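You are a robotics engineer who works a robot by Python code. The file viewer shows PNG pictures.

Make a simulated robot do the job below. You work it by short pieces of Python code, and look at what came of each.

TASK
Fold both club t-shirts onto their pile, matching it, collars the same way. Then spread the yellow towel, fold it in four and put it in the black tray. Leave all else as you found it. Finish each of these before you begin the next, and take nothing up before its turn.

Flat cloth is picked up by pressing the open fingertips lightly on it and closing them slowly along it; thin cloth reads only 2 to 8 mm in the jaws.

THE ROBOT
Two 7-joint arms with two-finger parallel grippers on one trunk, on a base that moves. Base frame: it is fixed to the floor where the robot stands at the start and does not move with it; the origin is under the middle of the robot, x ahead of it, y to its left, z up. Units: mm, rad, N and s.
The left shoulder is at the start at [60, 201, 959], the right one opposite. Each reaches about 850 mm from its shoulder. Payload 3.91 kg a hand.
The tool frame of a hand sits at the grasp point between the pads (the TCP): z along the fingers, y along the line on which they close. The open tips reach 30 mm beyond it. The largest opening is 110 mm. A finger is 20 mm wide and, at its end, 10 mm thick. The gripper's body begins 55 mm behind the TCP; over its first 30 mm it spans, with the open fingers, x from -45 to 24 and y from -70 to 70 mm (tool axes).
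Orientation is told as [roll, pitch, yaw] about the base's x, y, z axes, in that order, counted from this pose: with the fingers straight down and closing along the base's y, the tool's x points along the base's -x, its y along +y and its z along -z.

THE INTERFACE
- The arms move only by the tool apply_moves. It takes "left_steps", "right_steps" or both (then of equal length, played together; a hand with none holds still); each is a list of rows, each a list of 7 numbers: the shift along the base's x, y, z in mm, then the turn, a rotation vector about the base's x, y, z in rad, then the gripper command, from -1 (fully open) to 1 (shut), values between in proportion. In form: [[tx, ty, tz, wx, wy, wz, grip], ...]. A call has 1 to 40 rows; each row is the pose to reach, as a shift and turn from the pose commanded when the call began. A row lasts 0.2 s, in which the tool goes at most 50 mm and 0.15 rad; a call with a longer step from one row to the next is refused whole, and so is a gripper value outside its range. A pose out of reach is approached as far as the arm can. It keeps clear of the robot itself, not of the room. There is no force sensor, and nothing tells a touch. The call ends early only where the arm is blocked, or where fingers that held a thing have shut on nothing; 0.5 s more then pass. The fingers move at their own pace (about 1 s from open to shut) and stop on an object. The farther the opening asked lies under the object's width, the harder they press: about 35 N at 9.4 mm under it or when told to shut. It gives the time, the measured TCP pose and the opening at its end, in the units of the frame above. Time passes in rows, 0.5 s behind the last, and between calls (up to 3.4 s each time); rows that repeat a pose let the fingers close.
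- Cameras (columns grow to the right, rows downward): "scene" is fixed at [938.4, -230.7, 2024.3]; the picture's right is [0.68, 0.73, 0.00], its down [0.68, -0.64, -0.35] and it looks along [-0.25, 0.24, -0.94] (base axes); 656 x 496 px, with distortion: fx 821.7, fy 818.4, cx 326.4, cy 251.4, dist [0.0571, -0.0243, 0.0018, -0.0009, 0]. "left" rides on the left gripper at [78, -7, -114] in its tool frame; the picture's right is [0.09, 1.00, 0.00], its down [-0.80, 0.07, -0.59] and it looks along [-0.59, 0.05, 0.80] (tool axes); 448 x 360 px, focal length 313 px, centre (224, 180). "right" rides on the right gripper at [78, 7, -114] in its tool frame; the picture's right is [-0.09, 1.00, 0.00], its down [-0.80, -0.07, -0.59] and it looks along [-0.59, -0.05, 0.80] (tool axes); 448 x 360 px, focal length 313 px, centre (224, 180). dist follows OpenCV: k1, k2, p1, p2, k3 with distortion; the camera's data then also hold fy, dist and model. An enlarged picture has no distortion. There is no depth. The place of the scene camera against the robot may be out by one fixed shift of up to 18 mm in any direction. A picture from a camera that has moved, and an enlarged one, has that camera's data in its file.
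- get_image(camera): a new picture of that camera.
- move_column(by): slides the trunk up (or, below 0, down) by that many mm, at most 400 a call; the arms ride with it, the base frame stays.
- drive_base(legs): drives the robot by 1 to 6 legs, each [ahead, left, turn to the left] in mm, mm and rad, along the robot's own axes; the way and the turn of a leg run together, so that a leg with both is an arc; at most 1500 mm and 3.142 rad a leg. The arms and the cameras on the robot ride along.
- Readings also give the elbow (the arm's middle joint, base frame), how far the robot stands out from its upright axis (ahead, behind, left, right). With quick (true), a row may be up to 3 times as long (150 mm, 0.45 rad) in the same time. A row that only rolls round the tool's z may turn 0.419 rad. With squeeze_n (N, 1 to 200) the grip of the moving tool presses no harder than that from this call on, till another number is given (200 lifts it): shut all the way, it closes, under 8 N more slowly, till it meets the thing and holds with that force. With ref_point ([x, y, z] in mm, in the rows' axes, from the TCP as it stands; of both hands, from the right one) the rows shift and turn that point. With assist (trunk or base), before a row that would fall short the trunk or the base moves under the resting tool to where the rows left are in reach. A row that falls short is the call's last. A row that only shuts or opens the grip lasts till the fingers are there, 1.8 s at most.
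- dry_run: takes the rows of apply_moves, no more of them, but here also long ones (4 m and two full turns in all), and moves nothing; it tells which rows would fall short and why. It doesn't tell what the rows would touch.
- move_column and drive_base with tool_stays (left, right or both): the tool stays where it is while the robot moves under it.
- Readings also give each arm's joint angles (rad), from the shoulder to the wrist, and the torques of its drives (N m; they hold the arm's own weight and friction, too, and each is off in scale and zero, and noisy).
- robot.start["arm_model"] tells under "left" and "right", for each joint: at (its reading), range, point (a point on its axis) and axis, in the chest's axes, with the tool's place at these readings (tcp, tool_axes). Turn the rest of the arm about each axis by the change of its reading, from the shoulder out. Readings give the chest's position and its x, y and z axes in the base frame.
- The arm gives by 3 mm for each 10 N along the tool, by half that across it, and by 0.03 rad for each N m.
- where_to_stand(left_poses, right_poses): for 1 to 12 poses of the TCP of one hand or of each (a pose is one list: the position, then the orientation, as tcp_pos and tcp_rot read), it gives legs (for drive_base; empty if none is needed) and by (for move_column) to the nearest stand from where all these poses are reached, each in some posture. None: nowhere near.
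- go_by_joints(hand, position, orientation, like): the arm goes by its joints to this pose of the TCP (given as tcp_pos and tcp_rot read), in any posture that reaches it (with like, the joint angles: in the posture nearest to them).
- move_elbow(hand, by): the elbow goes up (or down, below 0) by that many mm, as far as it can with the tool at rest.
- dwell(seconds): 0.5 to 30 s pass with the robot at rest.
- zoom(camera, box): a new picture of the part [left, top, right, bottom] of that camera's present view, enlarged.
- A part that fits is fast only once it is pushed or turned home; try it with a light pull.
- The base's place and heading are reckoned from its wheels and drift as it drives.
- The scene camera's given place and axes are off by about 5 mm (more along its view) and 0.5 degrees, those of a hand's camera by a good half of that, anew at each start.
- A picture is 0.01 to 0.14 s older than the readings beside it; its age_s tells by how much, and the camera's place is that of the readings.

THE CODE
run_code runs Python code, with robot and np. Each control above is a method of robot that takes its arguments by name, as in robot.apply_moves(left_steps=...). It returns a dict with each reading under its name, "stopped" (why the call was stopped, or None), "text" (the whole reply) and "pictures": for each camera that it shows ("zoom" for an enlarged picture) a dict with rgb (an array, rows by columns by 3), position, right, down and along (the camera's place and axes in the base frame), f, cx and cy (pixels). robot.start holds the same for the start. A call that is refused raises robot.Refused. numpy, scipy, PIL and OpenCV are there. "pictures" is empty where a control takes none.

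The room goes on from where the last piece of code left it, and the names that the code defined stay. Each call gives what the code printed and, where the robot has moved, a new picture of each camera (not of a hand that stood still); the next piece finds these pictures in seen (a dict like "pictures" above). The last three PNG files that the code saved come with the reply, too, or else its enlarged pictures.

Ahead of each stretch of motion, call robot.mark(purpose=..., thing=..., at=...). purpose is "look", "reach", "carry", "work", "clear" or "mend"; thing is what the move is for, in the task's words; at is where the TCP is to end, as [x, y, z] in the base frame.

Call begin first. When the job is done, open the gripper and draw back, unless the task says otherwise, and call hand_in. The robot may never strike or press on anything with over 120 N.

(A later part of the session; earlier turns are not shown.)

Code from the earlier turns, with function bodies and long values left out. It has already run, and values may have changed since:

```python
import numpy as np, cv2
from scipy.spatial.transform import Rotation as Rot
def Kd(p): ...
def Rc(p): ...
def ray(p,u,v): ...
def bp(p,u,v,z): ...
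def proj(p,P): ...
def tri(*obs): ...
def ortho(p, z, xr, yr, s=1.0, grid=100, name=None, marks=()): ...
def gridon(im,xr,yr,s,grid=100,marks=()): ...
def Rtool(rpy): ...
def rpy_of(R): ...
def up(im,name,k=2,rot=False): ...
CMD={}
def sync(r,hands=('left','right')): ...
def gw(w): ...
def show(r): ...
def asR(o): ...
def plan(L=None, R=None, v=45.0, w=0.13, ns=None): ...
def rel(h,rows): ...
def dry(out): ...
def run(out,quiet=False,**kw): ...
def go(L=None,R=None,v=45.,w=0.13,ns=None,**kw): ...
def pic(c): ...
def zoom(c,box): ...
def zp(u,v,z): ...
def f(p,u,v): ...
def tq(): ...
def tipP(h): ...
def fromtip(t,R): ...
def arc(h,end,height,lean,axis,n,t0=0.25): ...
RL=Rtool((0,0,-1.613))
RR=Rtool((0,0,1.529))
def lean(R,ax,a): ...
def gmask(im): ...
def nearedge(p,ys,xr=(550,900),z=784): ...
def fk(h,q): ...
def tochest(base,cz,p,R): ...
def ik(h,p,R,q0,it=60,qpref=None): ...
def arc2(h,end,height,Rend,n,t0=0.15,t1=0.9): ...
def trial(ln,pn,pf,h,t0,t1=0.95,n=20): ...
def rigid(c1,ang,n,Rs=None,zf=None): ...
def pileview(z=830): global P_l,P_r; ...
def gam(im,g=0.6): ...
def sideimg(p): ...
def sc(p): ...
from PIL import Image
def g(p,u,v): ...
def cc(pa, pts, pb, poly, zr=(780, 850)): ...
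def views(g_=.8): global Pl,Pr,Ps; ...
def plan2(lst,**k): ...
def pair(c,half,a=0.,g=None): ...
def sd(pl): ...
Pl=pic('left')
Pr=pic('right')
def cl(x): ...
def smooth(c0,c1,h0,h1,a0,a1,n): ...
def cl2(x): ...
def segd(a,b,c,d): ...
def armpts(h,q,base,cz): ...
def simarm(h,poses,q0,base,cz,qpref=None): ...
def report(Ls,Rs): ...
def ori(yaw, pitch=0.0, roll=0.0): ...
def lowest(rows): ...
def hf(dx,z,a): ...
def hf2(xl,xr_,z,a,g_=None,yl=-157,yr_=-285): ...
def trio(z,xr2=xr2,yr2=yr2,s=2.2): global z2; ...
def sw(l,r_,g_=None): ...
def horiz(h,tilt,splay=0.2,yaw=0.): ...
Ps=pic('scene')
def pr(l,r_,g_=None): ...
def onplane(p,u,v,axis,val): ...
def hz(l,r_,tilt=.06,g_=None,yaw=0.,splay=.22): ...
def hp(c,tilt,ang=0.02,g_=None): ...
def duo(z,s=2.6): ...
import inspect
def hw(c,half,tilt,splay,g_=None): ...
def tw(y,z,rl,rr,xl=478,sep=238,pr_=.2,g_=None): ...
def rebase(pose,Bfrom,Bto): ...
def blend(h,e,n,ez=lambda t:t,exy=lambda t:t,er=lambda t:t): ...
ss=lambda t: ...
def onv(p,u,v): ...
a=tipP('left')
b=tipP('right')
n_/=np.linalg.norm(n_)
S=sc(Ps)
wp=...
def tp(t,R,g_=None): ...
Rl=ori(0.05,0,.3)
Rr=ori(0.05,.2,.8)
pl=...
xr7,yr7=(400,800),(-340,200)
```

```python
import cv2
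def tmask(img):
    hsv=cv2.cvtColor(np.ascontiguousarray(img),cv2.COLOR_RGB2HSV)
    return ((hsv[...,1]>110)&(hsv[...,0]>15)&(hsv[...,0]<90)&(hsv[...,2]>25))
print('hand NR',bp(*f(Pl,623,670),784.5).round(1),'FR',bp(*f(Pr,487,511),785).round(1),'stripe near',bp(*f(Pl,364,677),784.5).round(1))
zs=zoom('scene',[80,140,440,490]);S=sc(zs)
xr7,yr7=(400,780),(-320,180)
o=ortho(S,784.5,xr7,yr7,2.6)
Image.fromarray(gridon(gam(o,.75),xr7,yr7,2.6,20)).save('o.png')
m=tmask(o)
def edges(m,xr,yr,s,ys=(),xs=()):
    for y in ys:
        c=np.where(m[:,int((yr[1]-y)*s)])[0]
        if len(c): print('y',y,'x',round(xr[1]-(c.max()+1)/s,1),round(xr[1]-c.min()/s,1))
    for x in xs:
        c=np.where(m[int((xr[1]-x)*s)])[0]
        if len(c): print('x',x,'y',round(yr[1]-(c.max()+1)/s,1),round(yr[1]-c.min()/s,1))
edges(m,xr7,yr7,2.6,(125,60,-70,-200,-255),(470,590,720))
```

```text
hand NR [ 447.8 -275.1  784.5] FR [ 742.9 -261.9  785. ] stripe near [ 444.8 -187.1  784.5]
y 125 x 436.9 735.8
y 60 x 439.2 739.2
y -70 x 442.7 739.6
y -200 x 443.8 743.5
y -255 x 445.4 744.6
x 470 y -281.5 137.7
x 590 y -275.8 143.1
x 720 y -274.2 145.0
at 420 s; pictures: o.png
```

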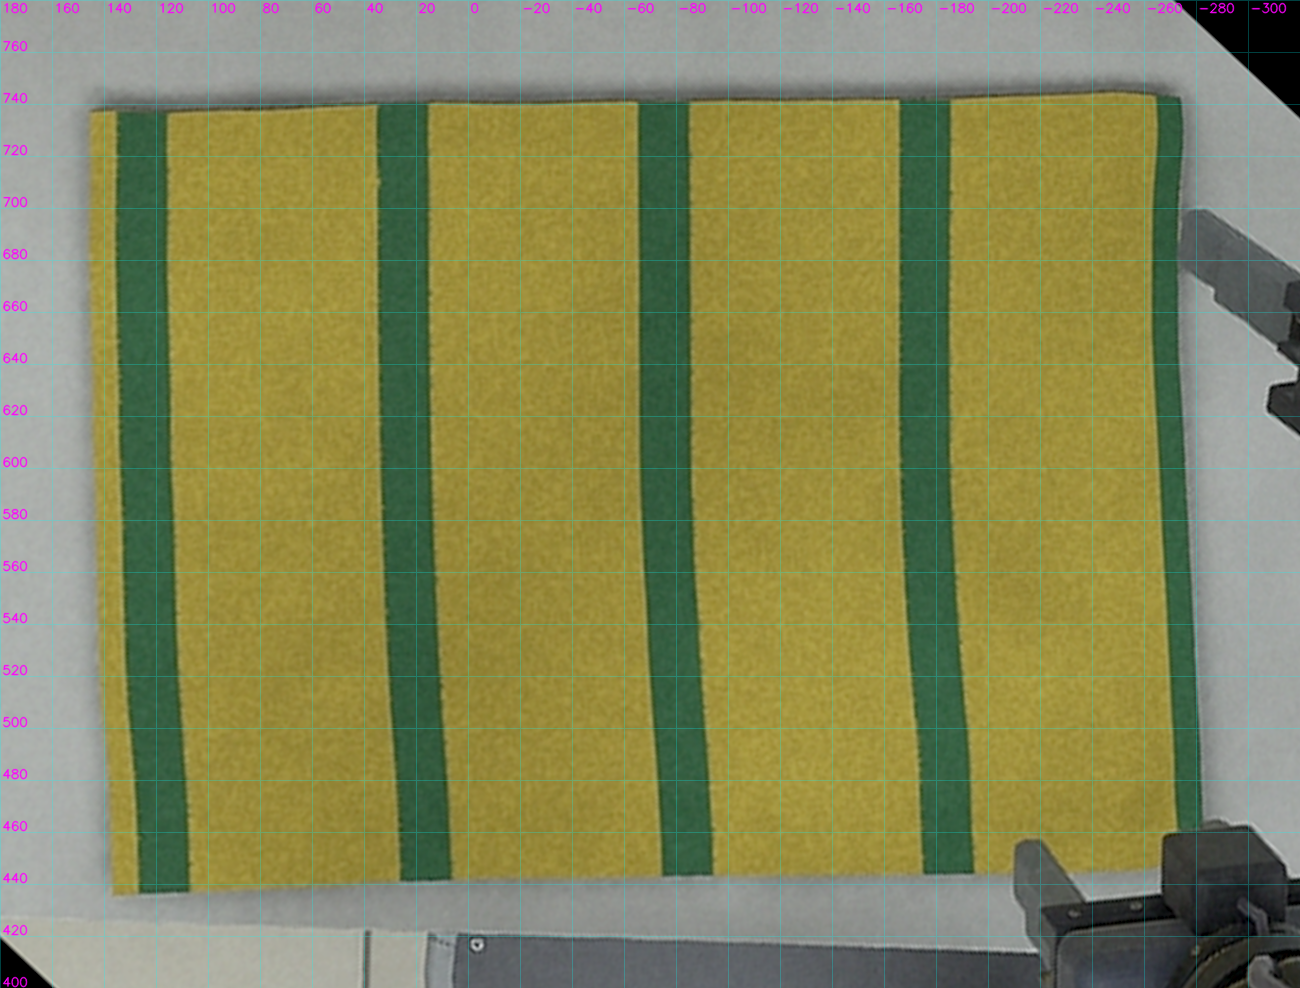

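```python
th1=0.022
e1=np.array([np.cos(th1),np.sin(th1),0]);e2=np.array([-np.sin(th1),np.cos(th1),0])
def R1(h,a): return lean(lean(RL if h=='left' else RR,(0,0,1),th1+0.042),e2,a)
B0=(105.4,-128.2,0.304);B1=(115,-62,0.02)
tl=np.array([714,122,860.]);tr=np.array([722,-234,860.])
pL=rebase(tp(tl,R1('left',.04)),B1,B0);pR=rebase(tp(tr,R1('right',.04)),B1,B0)
robot.mark(purpose="reach",thing="yellow towel, far corners",at=[714,122,811])
pl=plan(L=[(pL[0],pL[1],gw(53))],R=[(pR[0],pR[1],gw(53))],v=45,w=.145)
d=np.array(B1[:2])-np.array(B0[:2]);hm=(B0[2]+B1[2])/2
leg=[float(d@[np.cos(hm),np.sin(hm)]),float(d@[-np.sin(hm),np.cos(hm)]),B1[2]-B0[2]];print(leg)
if sd(pl):
    run(pl,True)
    r=robot.drive_base(legs=[leg]);sync(r);show(r)
views();print(tipP('left'),tipP('right'))
def two(z,xa,ya,xb,yb,s=5,st=10):
    Image.fromarray(np.hstack([gridon(gam(ortho(Pl,z,xa,ya,s),.75),xa,ya,s,st),gridon(gam(ortho(Pr,z,xb,yb,s),.65),xb,yb,s,st)])).save('o.png')
two(784.5,(650,790),(50,190),(650,790),(-300,-160))
```

```text
[20.151857047440014, 63.78481525833198, -0.284]
14 rows OK
t 425.0 stopped: None
left [710.2, 124.7, 891.2] [-0.04, 0.0, -1.543] w 54.6 q [0.274, 1.175, 0.634, 1.134, -1.014, 1.229, -1.023] elb [464.0, 272.0, 1212.0]
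right [721.1, -231.1, 891.8] [0.042, -0.002, 1.602] w 53.6 q [0.346, 1.211, 0.764, 1.127, -1.126, 1.295, -1.019] elb [479.0, -396.0, 1193.0]
base [112.8, -64.5, 0.025] chest [115.9, -63.4, 1117.9]
[709.0007834 124.6666576 861.2239968] [ 719.83911332 -231.07938083  861.82651606]
at 425 s; pictures: scene, right, left, l.png, r.png, o.png
```

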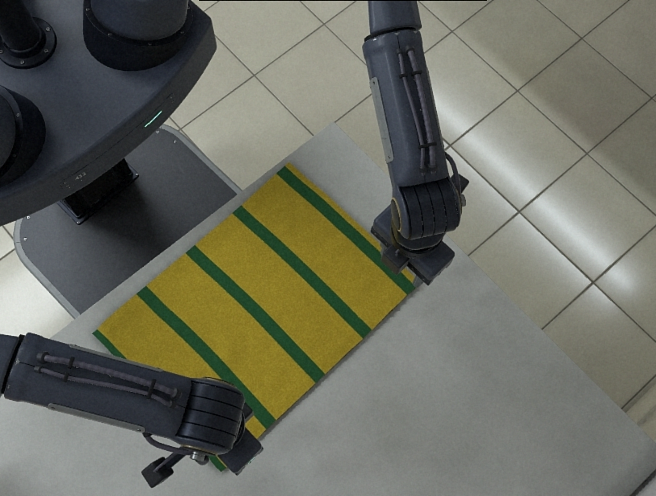

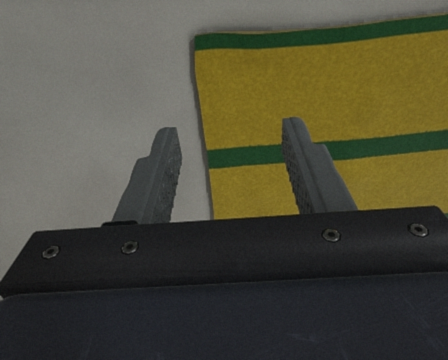

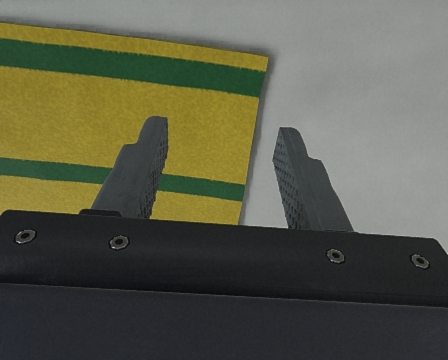

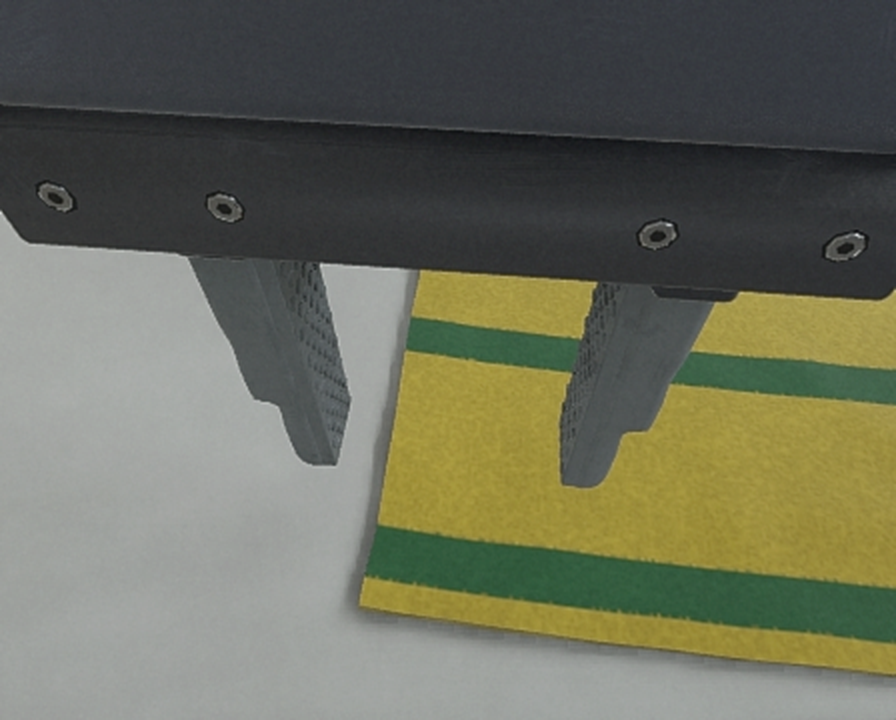

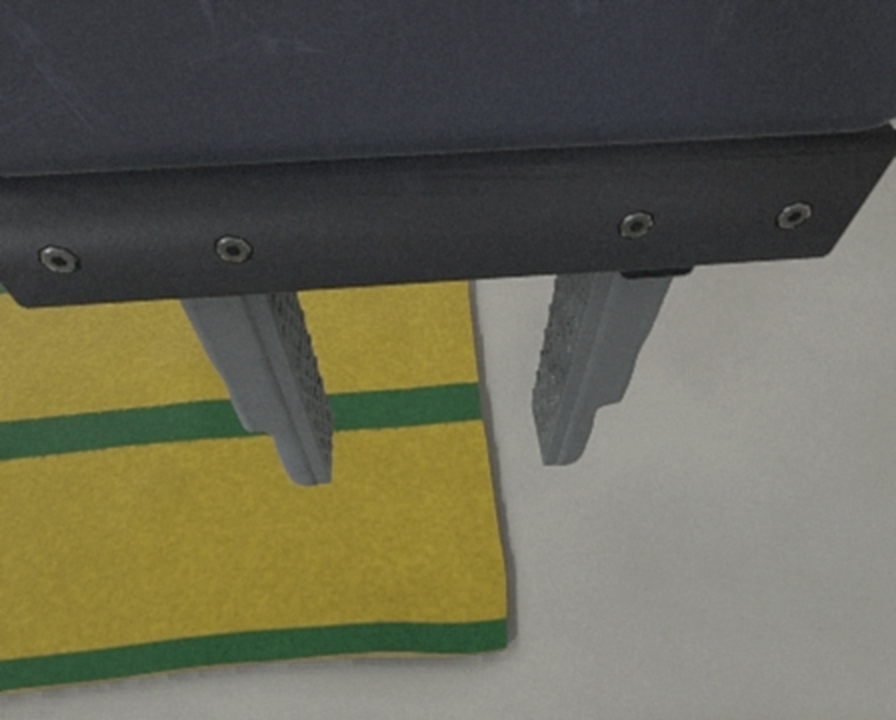

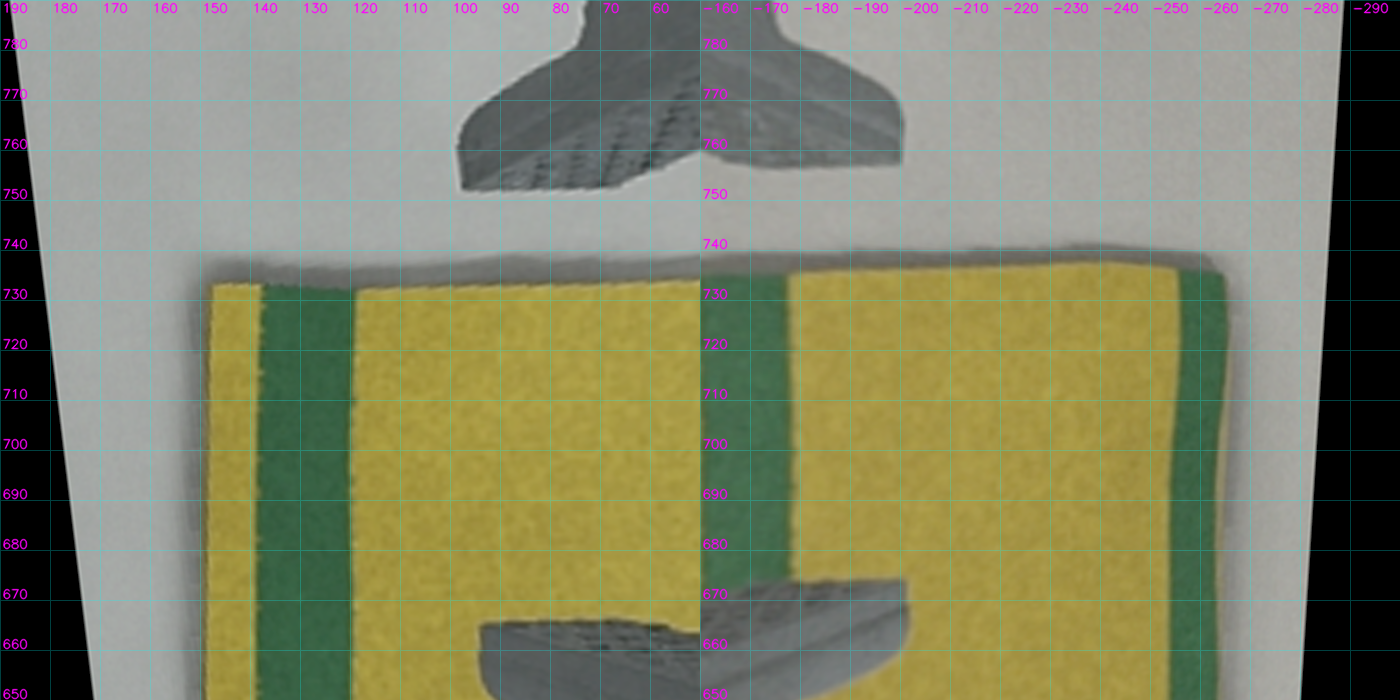

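```python
def scoop(c,R,d,op,shift,n=7,dz=.6):
    c=np.array(c,float);d=np.array(d,float)
    rows=[tp(c+[0,0,16],R,gw(op)),tp(c+[0,0,4],R,gw(op)),tp(c,R,gw(op))]
    for j in range(1,n+2):
        k=max(0.05,(j-1)/n)
        rows.append(tp(c+d*shift*k+[0,0,dz*k],R,gw(op*max(0,1-j/n))))
    return rows
L=scoop((711,120,781),R1('left',.04),-e1,53,22);R=scoop((716,-236,781),R1('right',.04),-e1,53,22)
pl=plan(L=L,R=R,v=33)
if sd(pl): run(pl)
views()
```

```text
12 rows OK
t 427.9 stopped: None
left [691.5, 119.9, 812.8] [-0.038, -0.002, -1.552] w 7.8 q [0.295, 1.276, 0.552, 1.189, -1.068, 1.066, -0.974] elb [473.0, 270.0, 1178.0]
right [695.9, -235.8, 813.6] [0.038, -0.002, 1.588] w 7.8 q [0.405, 1.295, 0.691, 1.222, -1.204, 1.131, -0.941] elb [481.0, -407.0, 1160.0]
base [112.8, -64.4, 0.025] chest [115.5, -63.0, 1117.6]
at 428 s; pictures: scene, right, left, l.png, r.png
```

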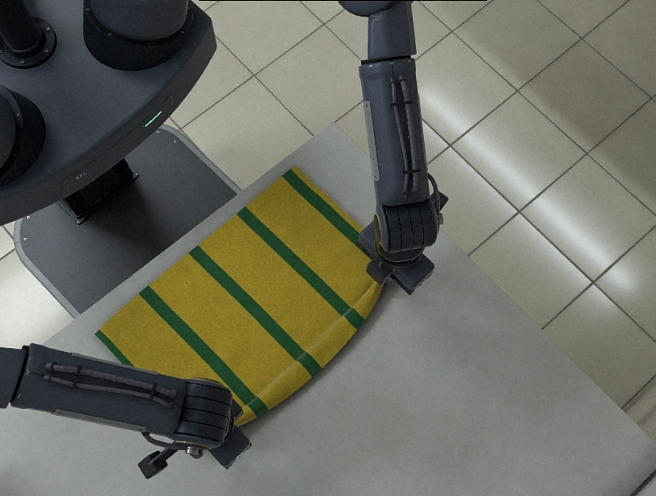

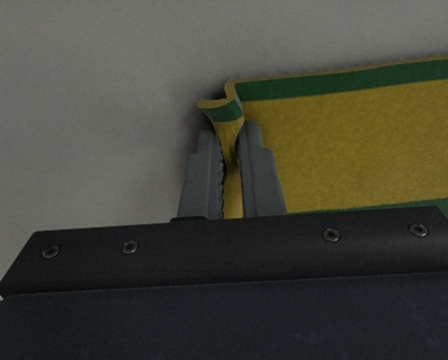

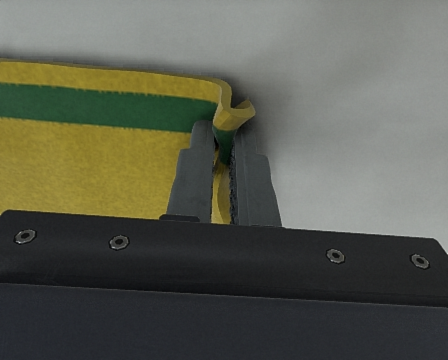

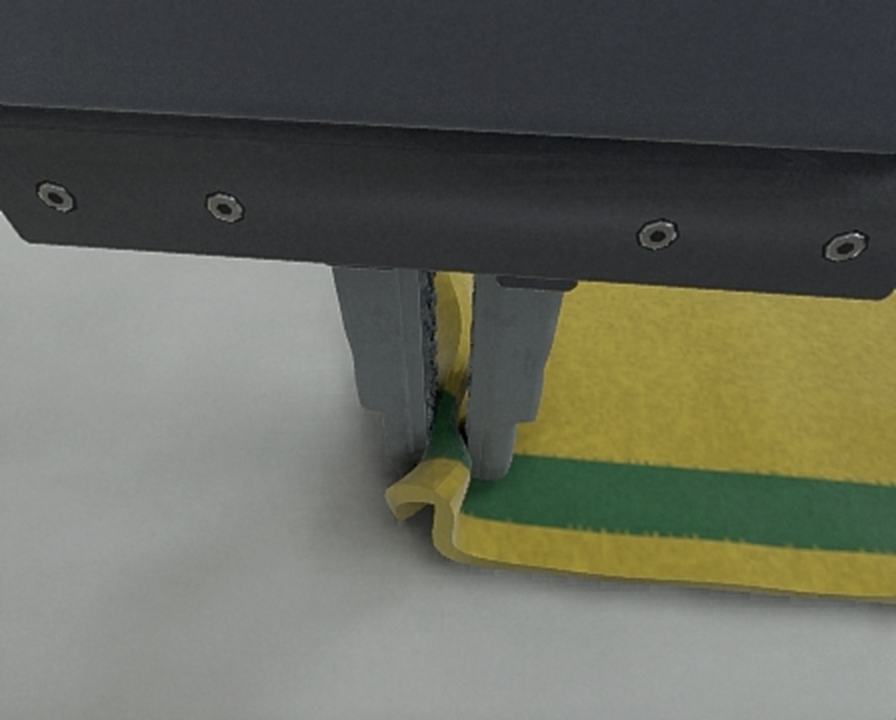

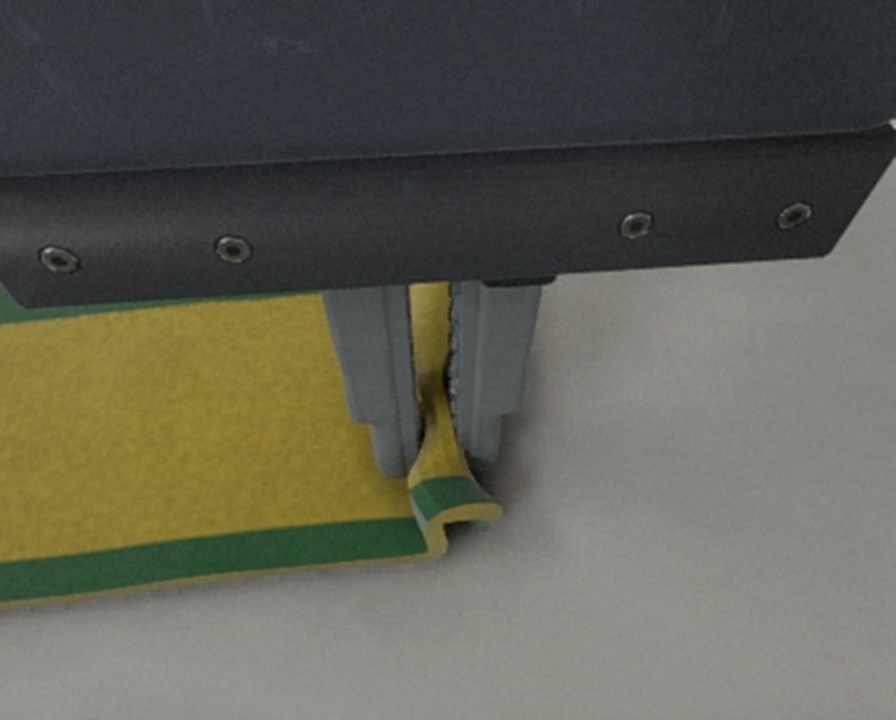

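```python
S=sc(Ps);o=ortho(S,784.5,xr7,yr7,2.6);edges(tmask(o),xr7,yr7,2.6,(125,60,-70,-200,-255),(470,560))
def foldarc(h,end,H,a0,a1,n,phi1,t0=.15,t1=.85):
    a=tipP(h);e=np.array(end,float);rows=[]
    for j in range(1,n+1):
        t=j/n;ph=phi1*t;s=(1-np.cos(ph))/(1-np.cos(phi1))
        s=.75*s+.25*t
        tip=a+(e-a)*s;tip[2]=a[2]+H*np.sin(ph)+(e[2]-a[2]-H*np.sin(phi1))*t
        k=ss(np.clip((t-t0)/(t1-t0),0,1))
        rows.append(tp(tip,R1(h,a0+(a1-a0)*k)))
    return rows
L=foldarc('left',(505,115,826),88,.04,-.8,16,2.62);R=foldarc('right',(507,-241,826),88,.04,-.8,16,2.62)
print([(round(x[0][0]+30*x[1][0,2]),round(x[0][2]+30*x[1][2,2])) for x in L])
robot.mark(purpose="work",thing="fold the yellow towel lengthwise",at=[465,115,822])
pl=plan(L=L,R=R,w=.145)
if sd(pl): run(pl)
views()
zs=zoom('scene',[80,140,440,490]);S=sc(zs)
Image.fromarray(gridon(gam(ortho(S,790,xr7,yr7,2.4),.75),xr7,yr7,2.4,20)).save('o.png')
```

```text
y 125 x 448.1 613.8
y 60 x 446.5 715.4
y -70 x 447.7 729.6
y -200 x 446.2 715.0
y -255 x 448.5 554.6
x 470 y -279.6 139.6
x 560 y -251.9 141.9
[(685, 796), (679, 810), (672, 823), (662, 835), (651, 846), (639, 855), (625, 862), (611, 867), (596, 869), (581, 870), (567, 868), (552, 863), (539, 857), (526, 848), (515, 838), (505, 826)]
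16 rows OK
t 434.4 stopped: None
left [483.2, 114.4, 846.5] [0.796, -0.002, -1.546] w 7.8 q [-0.86, 1.511, -0.78, 2.482, 0.024, -1.162, -0.794] elb [394.0, -87.0, 1224.0]
right [485.3, -242.2, 846.1] [-0.803, 0.0, 1.593] w 7.8 q [-0.349, 1.218, -0.469, 2.508, 0.056, -1.278, -1.407] elb [474.0, -193.0, 1264.0]
base [112.7, -64.4, 0.025] chest [114.8, -63.4, 1117.0]
at 435 s; pictures: scene, right, left, l.png, r.png, o.png
```

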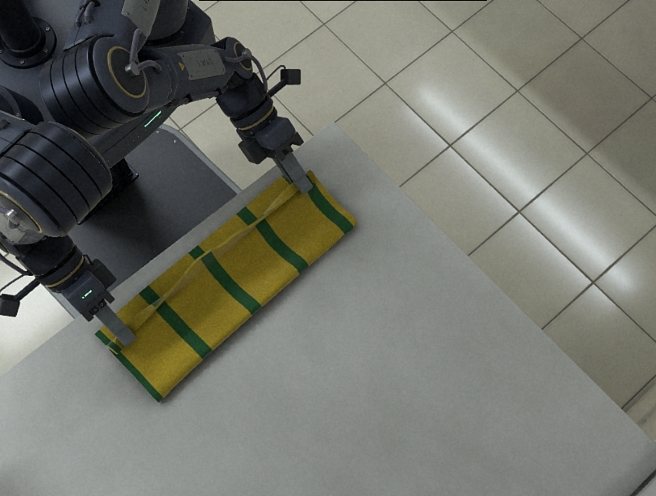

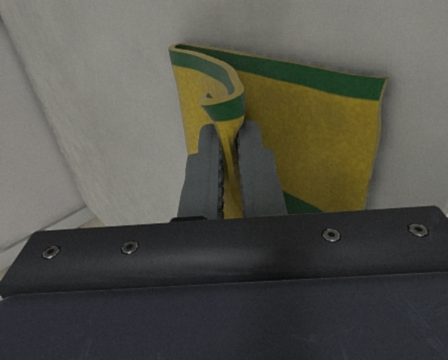

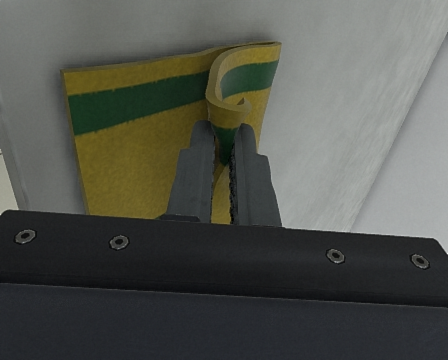

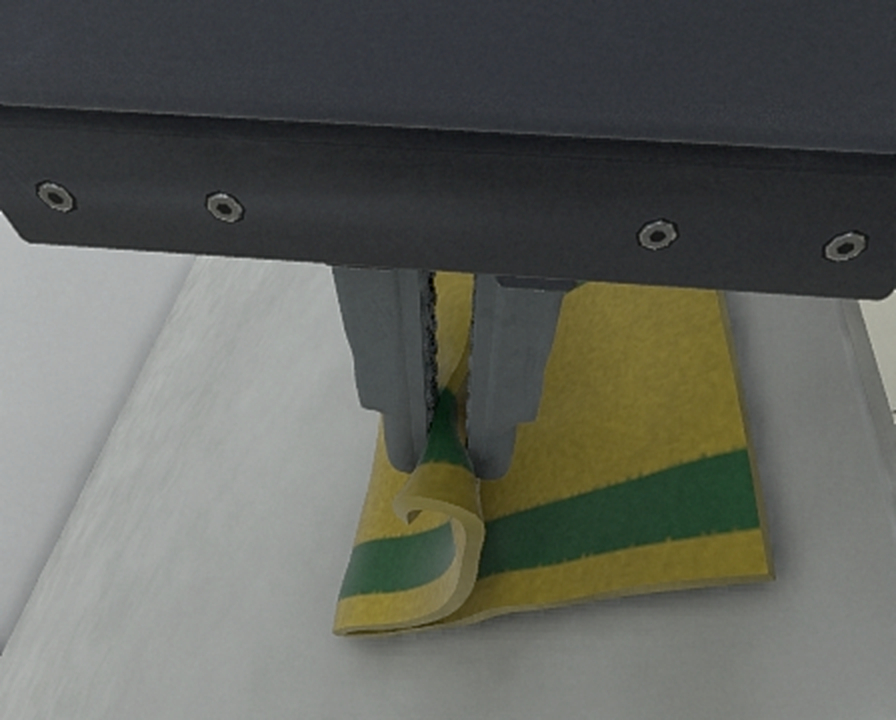

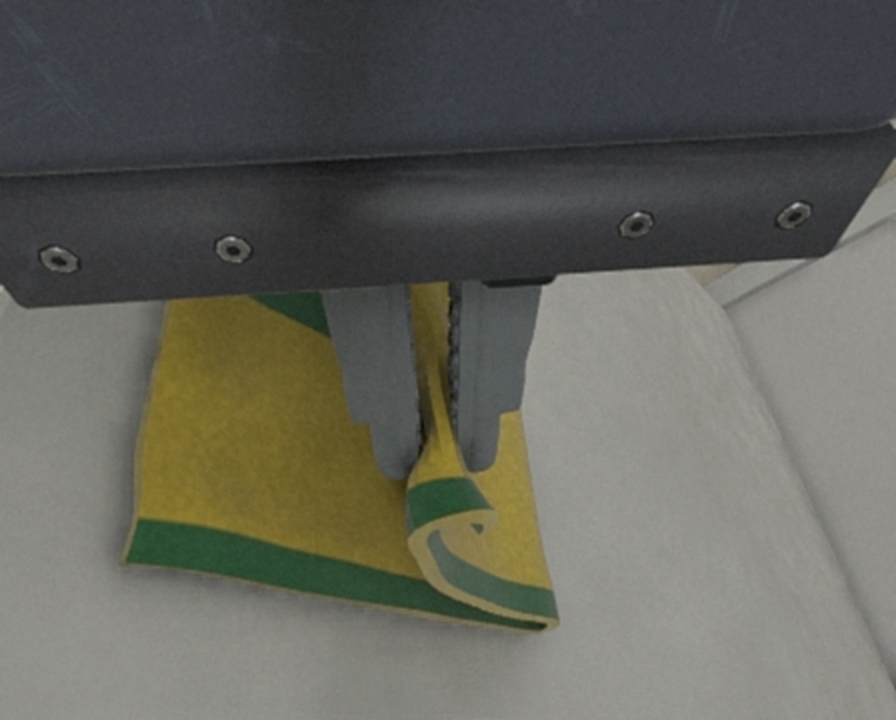

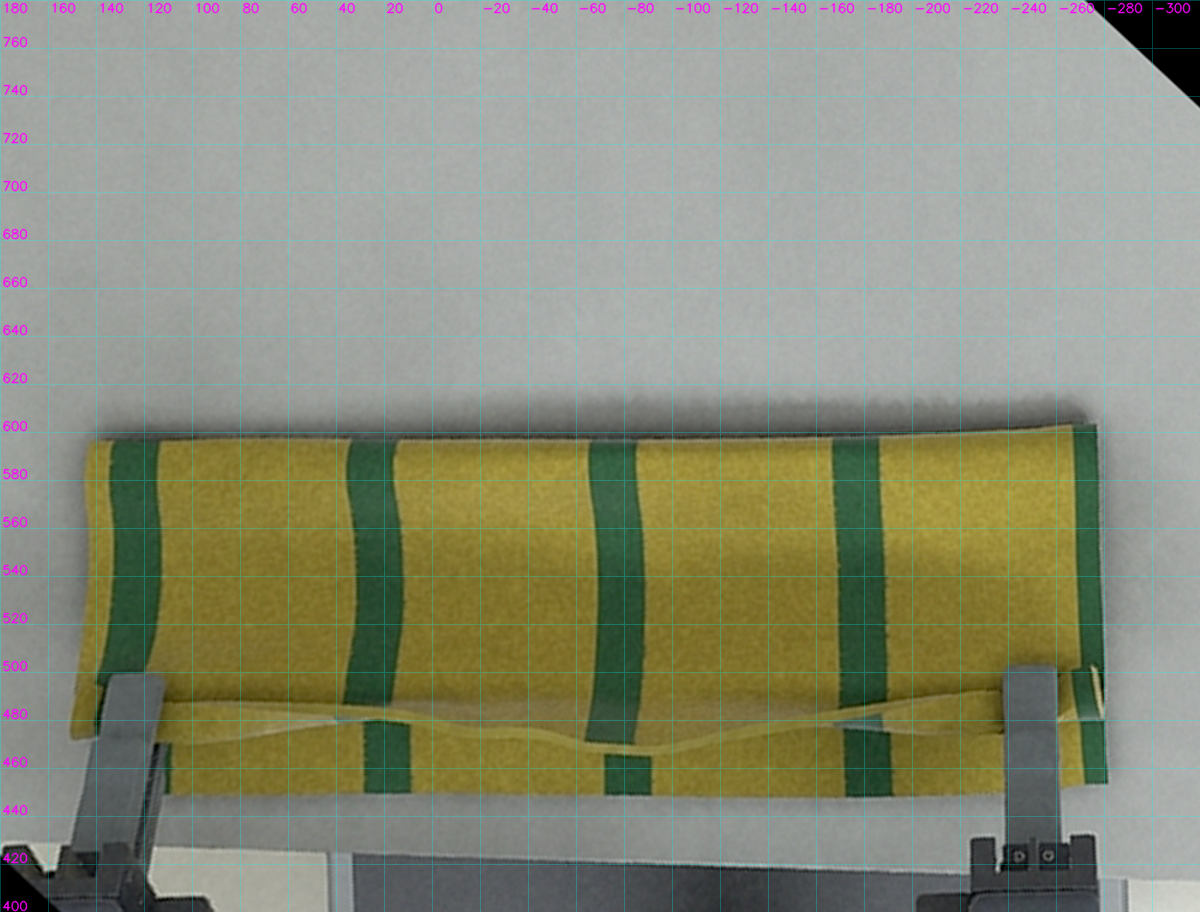

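```python
def both(xl,xr,z,a,g_=None,yl=114,yr=-242): return (tp((xl,yl,z),R1('left',a),g_),tp((xr,yr,z),R1('right',a),g_))
w1=[both(497,498,813,-.75),both(491,491,801,-.7)]
w2=[both(490,490,805,-.7,gw(22)),both(487,487,811,-.68,gw(36)),both(480,480,822,-.62,gw(40)),both(476,476,838,-.5,gw(40)),both(490,490,870,-.35,gw(40))]
sd(plan2(w1+w2,v=12))
Bn=(112.7,-64.4,0.025)
ql=[-0.86,1.511,-0.78,2.482,0.024,-1.162,-0.794];qr=[-0.349,1.218,-0.469,2.508,0.056,-1.278,-1.407]
report(simarm('left',[p[0][:2] for p in w1+w2],ql,Bn,1117),simarm('right',[p[1][:2] for p in w1+w2],qr,Bn,1117))
```

```text
14 rows OK
L [-0.84  1.53 -0.77  2.47 -0.   -1.14 -0.79] 0 0.0 elb [ 400.  -87. 1218.] | R [-0.34  1.24 -0.46  2.5   0.05 -1.23 -1.41] 0 0.0 elb [ 478. -194. 1259.] d 123
L [-0.83  1.53 -0.76  2.45 -0.03 -1.1  -0.79] 0 0.0 elb [ 404.  -84. 1216.] | R [-0.34  1.25 -0.45  2.48  0.05 -1.18 -1.4 ] 0 0.0 elb [ 480. -194. 1255.] d 126
L [-0.83  1.52 -0.76  2.47 -0.04 -1.1  -0.79] 0 0.0 elb [ 402.  -84. 1220.] | R [-0.34  1.23 -0.46  2.49  0.05 -1.18 -1.41] 0 0.0 elb [ 478. -195. 1259.] d 127
L [-0.84  1.48 -0.78  2.48 -0.08 -1.07 -0.79] 0 0.0 elb [ 399.  -81. 1232.] | R [-0.36  1.2  -0.46  2.51  0.04 -1.13 -1.41] 0 0.0 elb [ 472. -197. 1272.] d 130
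L [-0.86  1.39 -0.82  2.5  -0.18 -0.97 -0.78] 0 0.0 elb [ 392.  -71. 1262.] | R [-0.39  1.1  -0.48  2.54  0.02 -1.   -1.42] 0 0.0 elb [ 456. -203. 1301.] d 144
L [-0.87  1.19 -0.87  2.49 -0.39 -0.72 -0.75] 0 0.0 elb [ 376.  -39. 1317.] | R [-0.45  0.92 -0.52  2.52 -0.   -0.69 -1.45] 0 0.0 elb [ 420. -218. 1350.] d 186
L [-0.79  0.84 -0.81  2.38 -0.73 -0.24 -0.64] 0 0.0 elb [ 348.   51. 1391.] | R [-0.56  0.7  -0.6   2.41 -0.   -0.2  -1.49] 0 0.0 elb [ 364. -240. 1399.] d 292
at 435 s; pictures: scene
```

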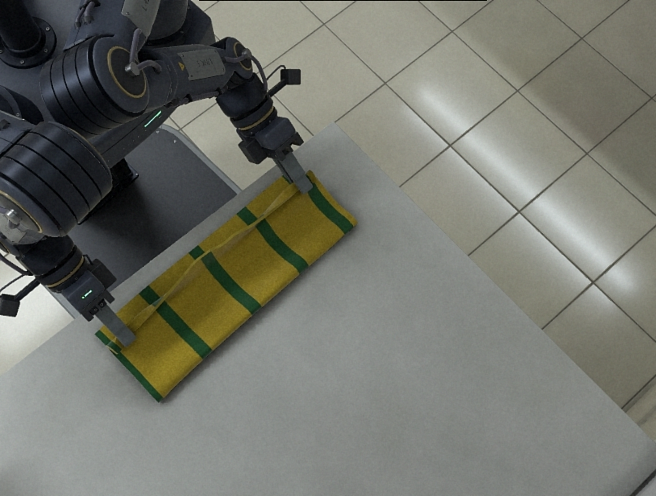

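```python
pl=plan2(w1,v=10);run(pl,True)
robot.mark(purpose="clear",thing="yellow towel, folded once",at=[470,114,880])
w2=[both(490,490,805,-.7,gw(22)),both(487,487,811,-.68,gw(36)),both(480,480,822,-.62,gw(40)),both(476,476,838,-.52,gw(40)),both(482,482,856,-.48,gw(40))]
pl=plan2(w2,v=14)
if sd(pl): run(pl)
views()
zs=zoom('scene',[80,140,440,490]);S=sc(zs)
Image.fromarray(gridon(gam(ortho(S,789,xr7,yr7,2.4),.75),xr7,yr7,2.4,20)).save('o.png')
```

```text
7 rows OK
t 437.9 stopped: None
left [468.1, 113.2, 882.3] [0.478, -0.002, -1.55] w 39.8 q [-0.885, 1.059, -0.888, 2.477, -0.459, -0.579, -0.754] elb [358.0, -13.0, 1351.0]
right [468.6, -242.8, 882.3] [-0.482, -0.002, 1.595] w 39.8 q [-0.497, 0.815, -0.569, 2.515, -0.023, -0.557, -1.454] elb [393.0, -226.0, 1375.0]
base [112.7, -64.4, 0.025] chest [114.4, -63.3, 1117.0]
at 438 s; pictures: scene, right, left, l.png, r.png, o.png
```

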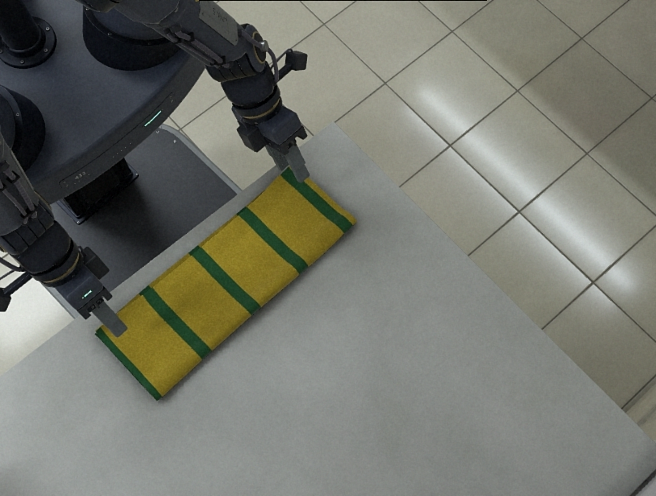

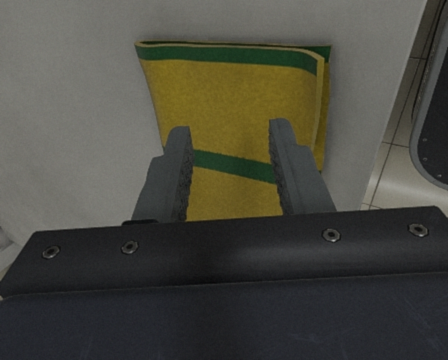

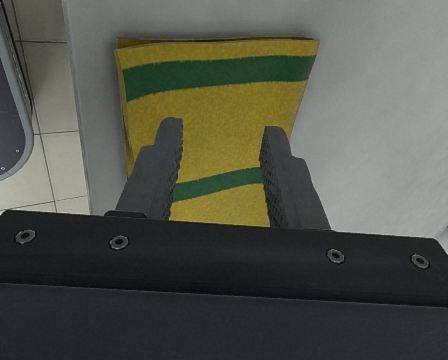

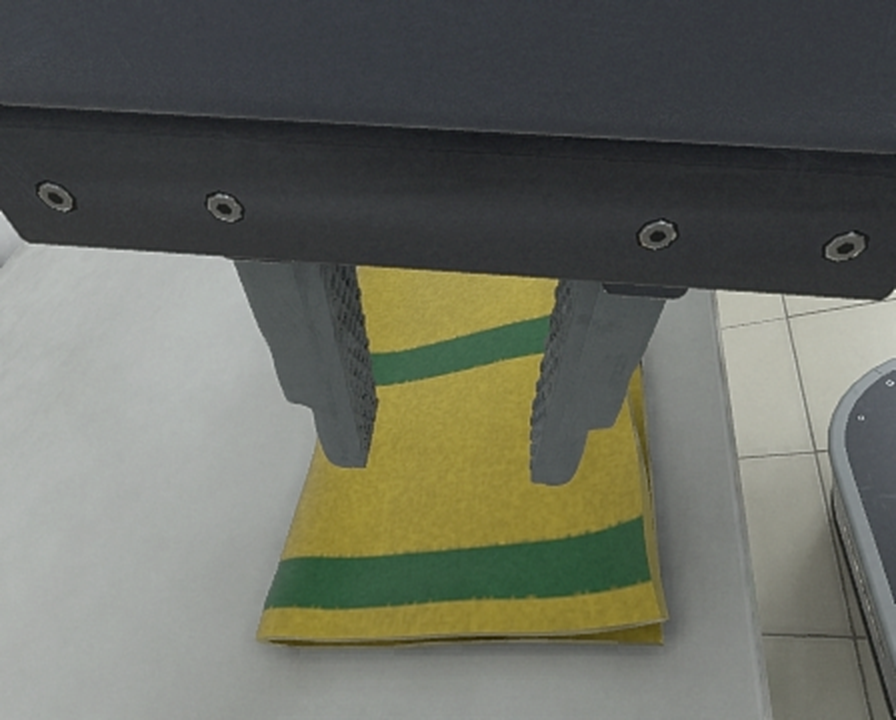

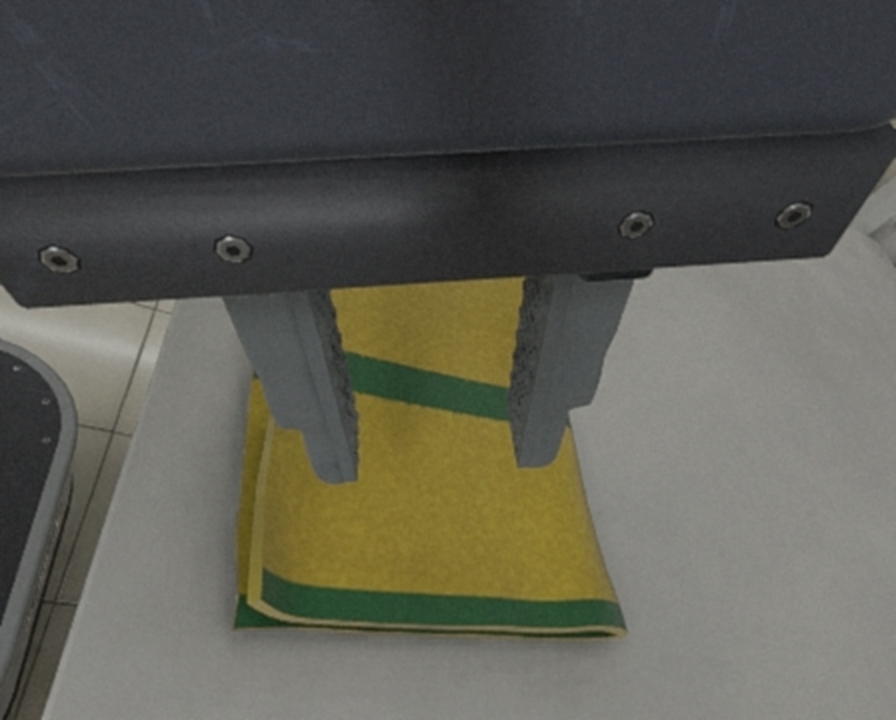

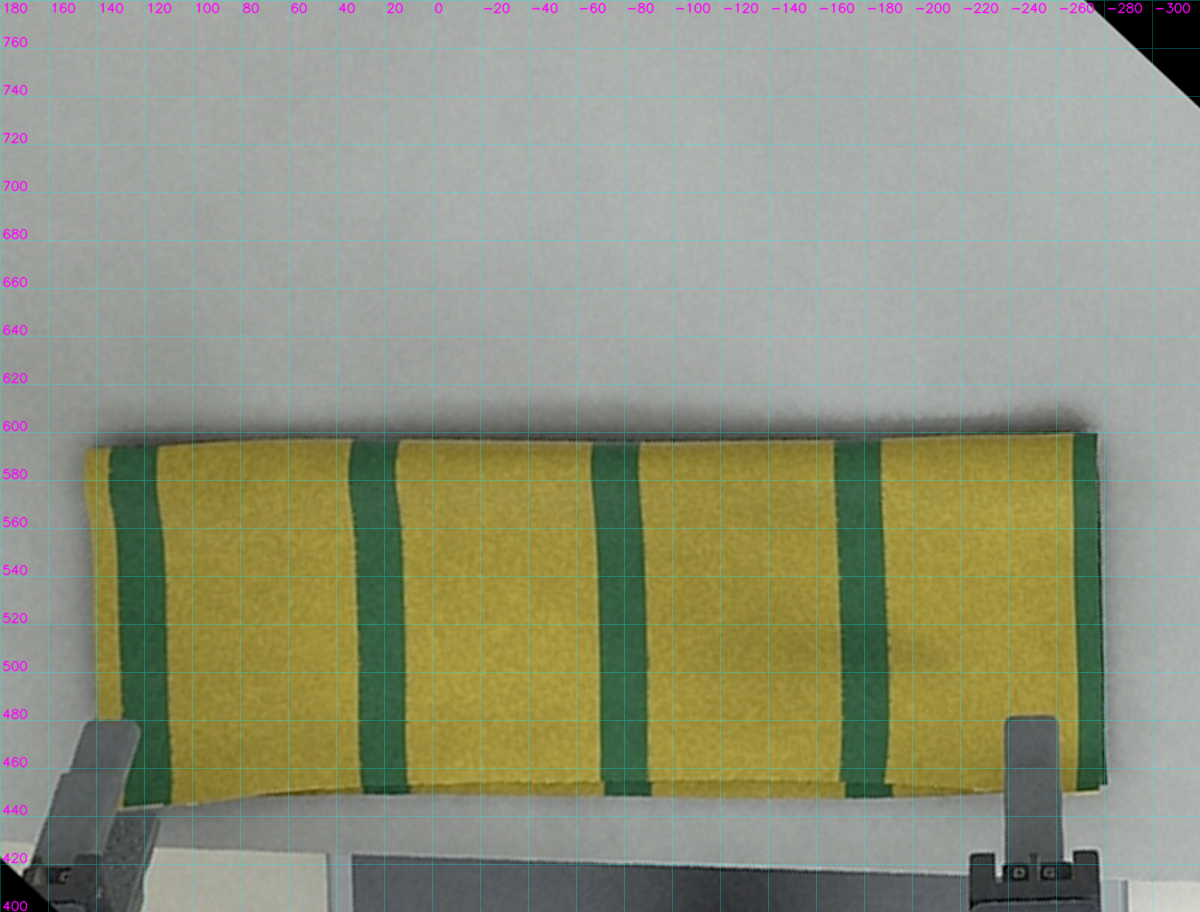

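```python
zl=zoom('left',[95,10,205,100]);zr=zoom('right',[245,15,355,105])
a=gam(zl['rgb'],.7)[::-1,::-1];b=gam(zr['rgb'],.6)[::-1,::-1]
Image.fromarray(np.hstack([a,b])).resize((2*(a.shape[1]+b.shape[1]),2*a.shape[0]),Image.BICUBIC).save('z.png')
print('NL',bp(*f(Pl,663,644),784).round(1),'FL',bp(*f(Pl,258,639),788).round(1),'NR',bp(*f(Pr,235,628),784).round(1),'FR',bp(*f(Pr,626,631),788).round(1))
print('table edge',bp(*f(Pl,738,458),780).round(1),bp(*f(Pl,765,700),780).round(1),bp(*f(Pr,132,435),780).round(1),bp(*f(Pr,50,705),780).round(1))
path2=[tp((520,120,850),ori(.09,0,0)),tp((520,120,781),ori(.09,0,0)),tp((520,30,890),ori(.09,0,.1)),tp((522,-70,920),ori(.09,0,.4)),tp((524,-160,880),ori(.09,0,.7)),tp((525,-225,810),ori(.09,0,.7))]
park=[tp((470,330,900),R1('left',-.3))]*6
report(simarm('left',[p[:2] for p in park],[0.27,1.03,0.7,1.45,-0.95,1.07,-0.85],Bn,1117),simarm('right',[p[:2] for p in path2],[0.1,1,0.7,1.45,-0.95,1.07,0.6],Bn,1117))
```

```text
NL [445.8 144.3 784. ] FL [595.1 143.5 788. ] NR [ 449.4 -270.6  784. ] FR [ 595.  -264.7  788. ]
table edge [418.1  87.4 780. ] [422.1 156.9 780. ] [ 409.8 -212.3  780. ] [ 408.  -290.1  780. ]
L [ 1.2   0.39  0.67  2.19 -1.1   0.38 -1.26] 0 0.0 elb [ 210.  359. 1370.] | R [-0.45  1.35  0.54  1.31 -0.97  1.06  1.38] 0 0.0 elb [ 473. -149. 1237.] d 218
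L [ 1.2   0.39  0.67  2.19 -1.1   0.38 -1.26] 0 0.0 elb [ 210.  359. 1370.] | R [-0.44  1.48  0.48  1.27 -1.03  0.96  1.39] 0 0.0 elb [ 480. -132. 1195.] d 218
L [ 1.2   0.39  0.67  2.19 -1.1   0.38 -1.26] 0 0.0 elb [ 210.  359. 1370.] | R [-0.22  1.08  0.57  1.68 -0.98  0.91  1.35] 0 0.0 elb [ 469. -252. 1291.] d 309
L [ 1.2   0.39  0.67  2.19 -1.1   0.38 -1.26] 0 0.0 elb [ 210.  359. 1370.] | R [ 0.3   0.83  0.74  2.   -0.92  0.62  1.05] 0 0.0 elb [ 421. -406. 1306.] d 403
L [ 1.2   0.39  0.67  2.19 -1.1   0.38 -1.26] 0 0.0 elb [ 210.  359. 1370.] | R [ 0.93  1.02  0.94  2.04 -0.84  0.56  0.47] 0 0.0 elb [ 357. -538. 1206.] d 403
L [ 1.2   0.39  0.67  2.19 -1.1   0.38 -1.26] 0 0.0 elb [ 210.  359. 1370.] | R [ 1.11  1.17  0.89  1.91 -0.88  0.63  0.22] 0 0.0 elb [ 325. -568. 1146.] d 403
at 438 s; pictures: z.png
```

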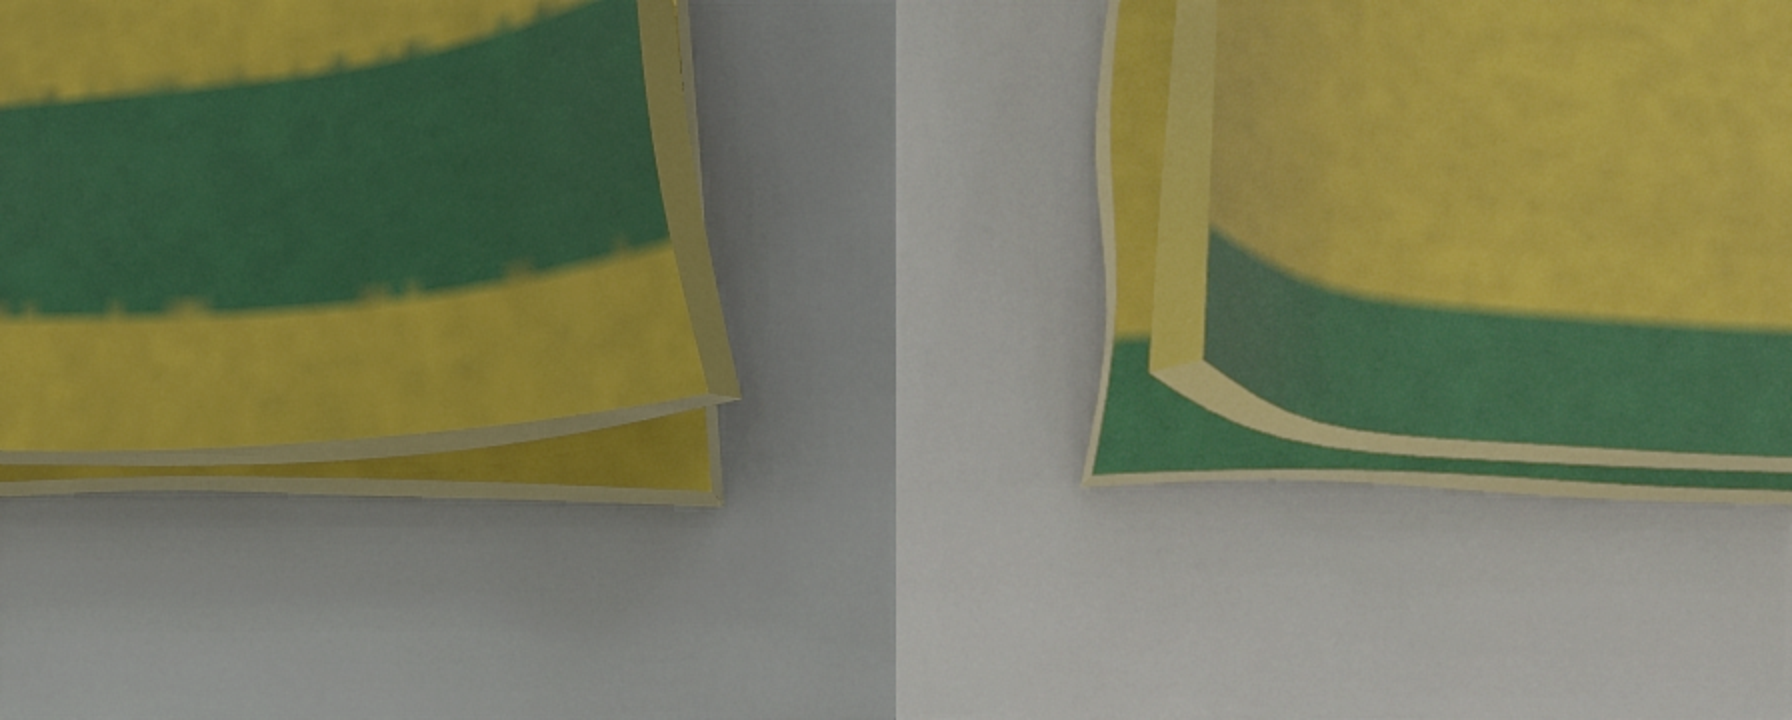

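```python
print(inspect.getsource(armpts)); 
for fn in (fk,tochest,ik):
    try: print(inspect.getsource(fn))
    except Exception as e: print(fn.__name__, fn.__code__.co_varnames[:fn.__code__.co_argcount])
B2=(0,-130,-0.28)
path2=[tp((522,-240,870),ori(.09,0,0)),tp((522,-240,781),ori(.09,0,0)),tp((520,-150,890),ori(.09,0,-.1)),tp((520,-60,920),ori(.09,0,-.4)),tp((520,30,880),ori(.09,0,-.7)),tp((520,95,810),ori(.09,0,-.7)),tp((520,40,800),ori(.03,0,0)),tp((440,40,800),ori(.03,0,0))]
qr=[-0.497,0.815,-0.569,2.515,-0.023,-0.557,-1.454];ql=[-0.885,1.059,-0.888,2.477,-0.459,-0.579,-0.754]
pr_=rebase(CMD['right'],Bn,B2)
sl=simarm('left',[p[:2] for p in path2],[0.1,1,0.7,1.45,-0.95,1.07,0.6],B2,1117)
report(sl,simarm('right',[pr_[:2]]*len(path2),qr,B2,1117))
```

```text
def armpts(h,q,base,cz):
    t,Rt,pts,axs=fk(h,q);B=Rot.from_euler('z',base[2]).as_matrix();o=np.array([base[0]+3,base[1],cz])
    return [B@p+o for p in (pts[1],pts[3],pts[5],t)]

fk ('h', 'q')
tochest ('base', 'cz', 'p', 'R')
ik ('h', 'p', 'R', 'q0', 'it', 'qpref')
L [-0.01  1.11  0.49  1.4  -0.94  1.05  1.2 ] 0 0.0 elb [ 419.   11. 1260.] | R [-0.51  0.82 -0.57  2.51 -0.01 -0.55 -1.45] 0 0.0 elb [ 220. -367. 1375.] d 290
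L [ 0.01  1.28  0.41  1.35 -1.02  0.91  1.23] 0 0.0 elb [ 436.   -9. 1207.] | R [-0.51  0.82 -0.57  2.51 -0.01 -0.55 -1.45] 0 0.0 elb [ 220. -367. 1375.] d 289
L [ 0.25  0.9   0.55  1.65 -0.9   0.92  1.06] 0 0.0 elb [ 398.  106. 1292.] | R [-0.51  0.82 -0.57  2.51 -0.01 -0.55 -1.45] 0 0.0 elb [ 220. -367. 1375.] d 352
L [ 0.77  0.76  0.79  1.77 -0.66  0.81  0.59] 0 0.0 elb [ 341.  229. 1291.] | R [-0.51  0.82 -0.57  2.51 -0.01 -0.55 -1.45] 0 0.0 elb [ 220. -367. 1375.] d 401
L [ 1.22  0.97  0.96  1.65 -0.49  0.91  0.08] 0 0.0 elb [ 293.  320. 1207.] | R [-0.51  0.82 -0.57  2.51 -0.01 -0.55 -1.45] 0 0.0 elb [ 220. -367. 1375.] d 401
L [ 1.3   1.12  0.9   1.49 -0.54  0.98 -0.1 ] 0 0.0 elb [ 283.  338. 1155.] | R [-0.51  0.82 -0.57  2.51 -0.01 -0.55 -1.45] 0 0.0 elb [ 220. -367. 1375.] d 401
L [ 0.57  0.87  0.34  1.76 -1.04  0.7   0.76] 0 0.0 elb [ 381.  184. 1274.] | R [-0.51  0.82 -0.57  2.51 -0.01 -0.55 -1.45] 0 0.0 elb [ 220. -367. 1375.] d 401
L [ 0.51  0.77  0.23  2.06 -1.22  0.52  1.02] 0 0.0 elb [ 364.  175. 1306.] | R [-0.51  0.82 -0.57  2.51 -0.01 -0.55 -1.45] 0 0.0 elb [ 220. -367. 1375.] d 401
at 438 s; pictures: none, as the robot has not moved
```

```python
def swing(h,qa,qb,base,cz,n=10):
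    B=Rot.from_euler('z',base[2]).as_matrix();o=np.array([base[0]+3,base[1],cz])
    pts=[(x,y,z) for x in (-45,24) for y in (-70,70) for z in (-55,-100)]+[(0,30,30),(0,-30,30),(105,0,-114)]
    for t in np.linspace(0,1,n+1):
        q=np.array(qa)*(1-t)+np.array(qb)*t;tc,Rt,_,_=fk(h,q);P=np.array([B@(tc+Rt@np.array(p))+o for p in pts])
        print(round(t,1),(B@tc+o).round(),'low',P[:,2].min().round())
swing('left',ql,sl[0][0],B2,1117)
```

```text
0.0 [393. -69. 884.] low 843.0
0.1 [390. -88. 855.] low 817.0
0.2 [ 388. -110.  833.] low 797.0
0.3 [ 389. -133.  817.] low 783.0
0.4 [ 392. -158.  808.] low 776.0
0.5 [ 401. -183.  807.] low 776.0
0.6 [ 415. -207.  813.] low 783.0
0.7 [ 435. -226.  826.] low 796.0
0.8 [ 460. -240.  846.] low 816.0
0.9 [ 490. -245.  871.] low 841.0
1.0 [ 522. -240.  900.] low 870.0
at 438 s; pictures: none, as the robot has not moved
```

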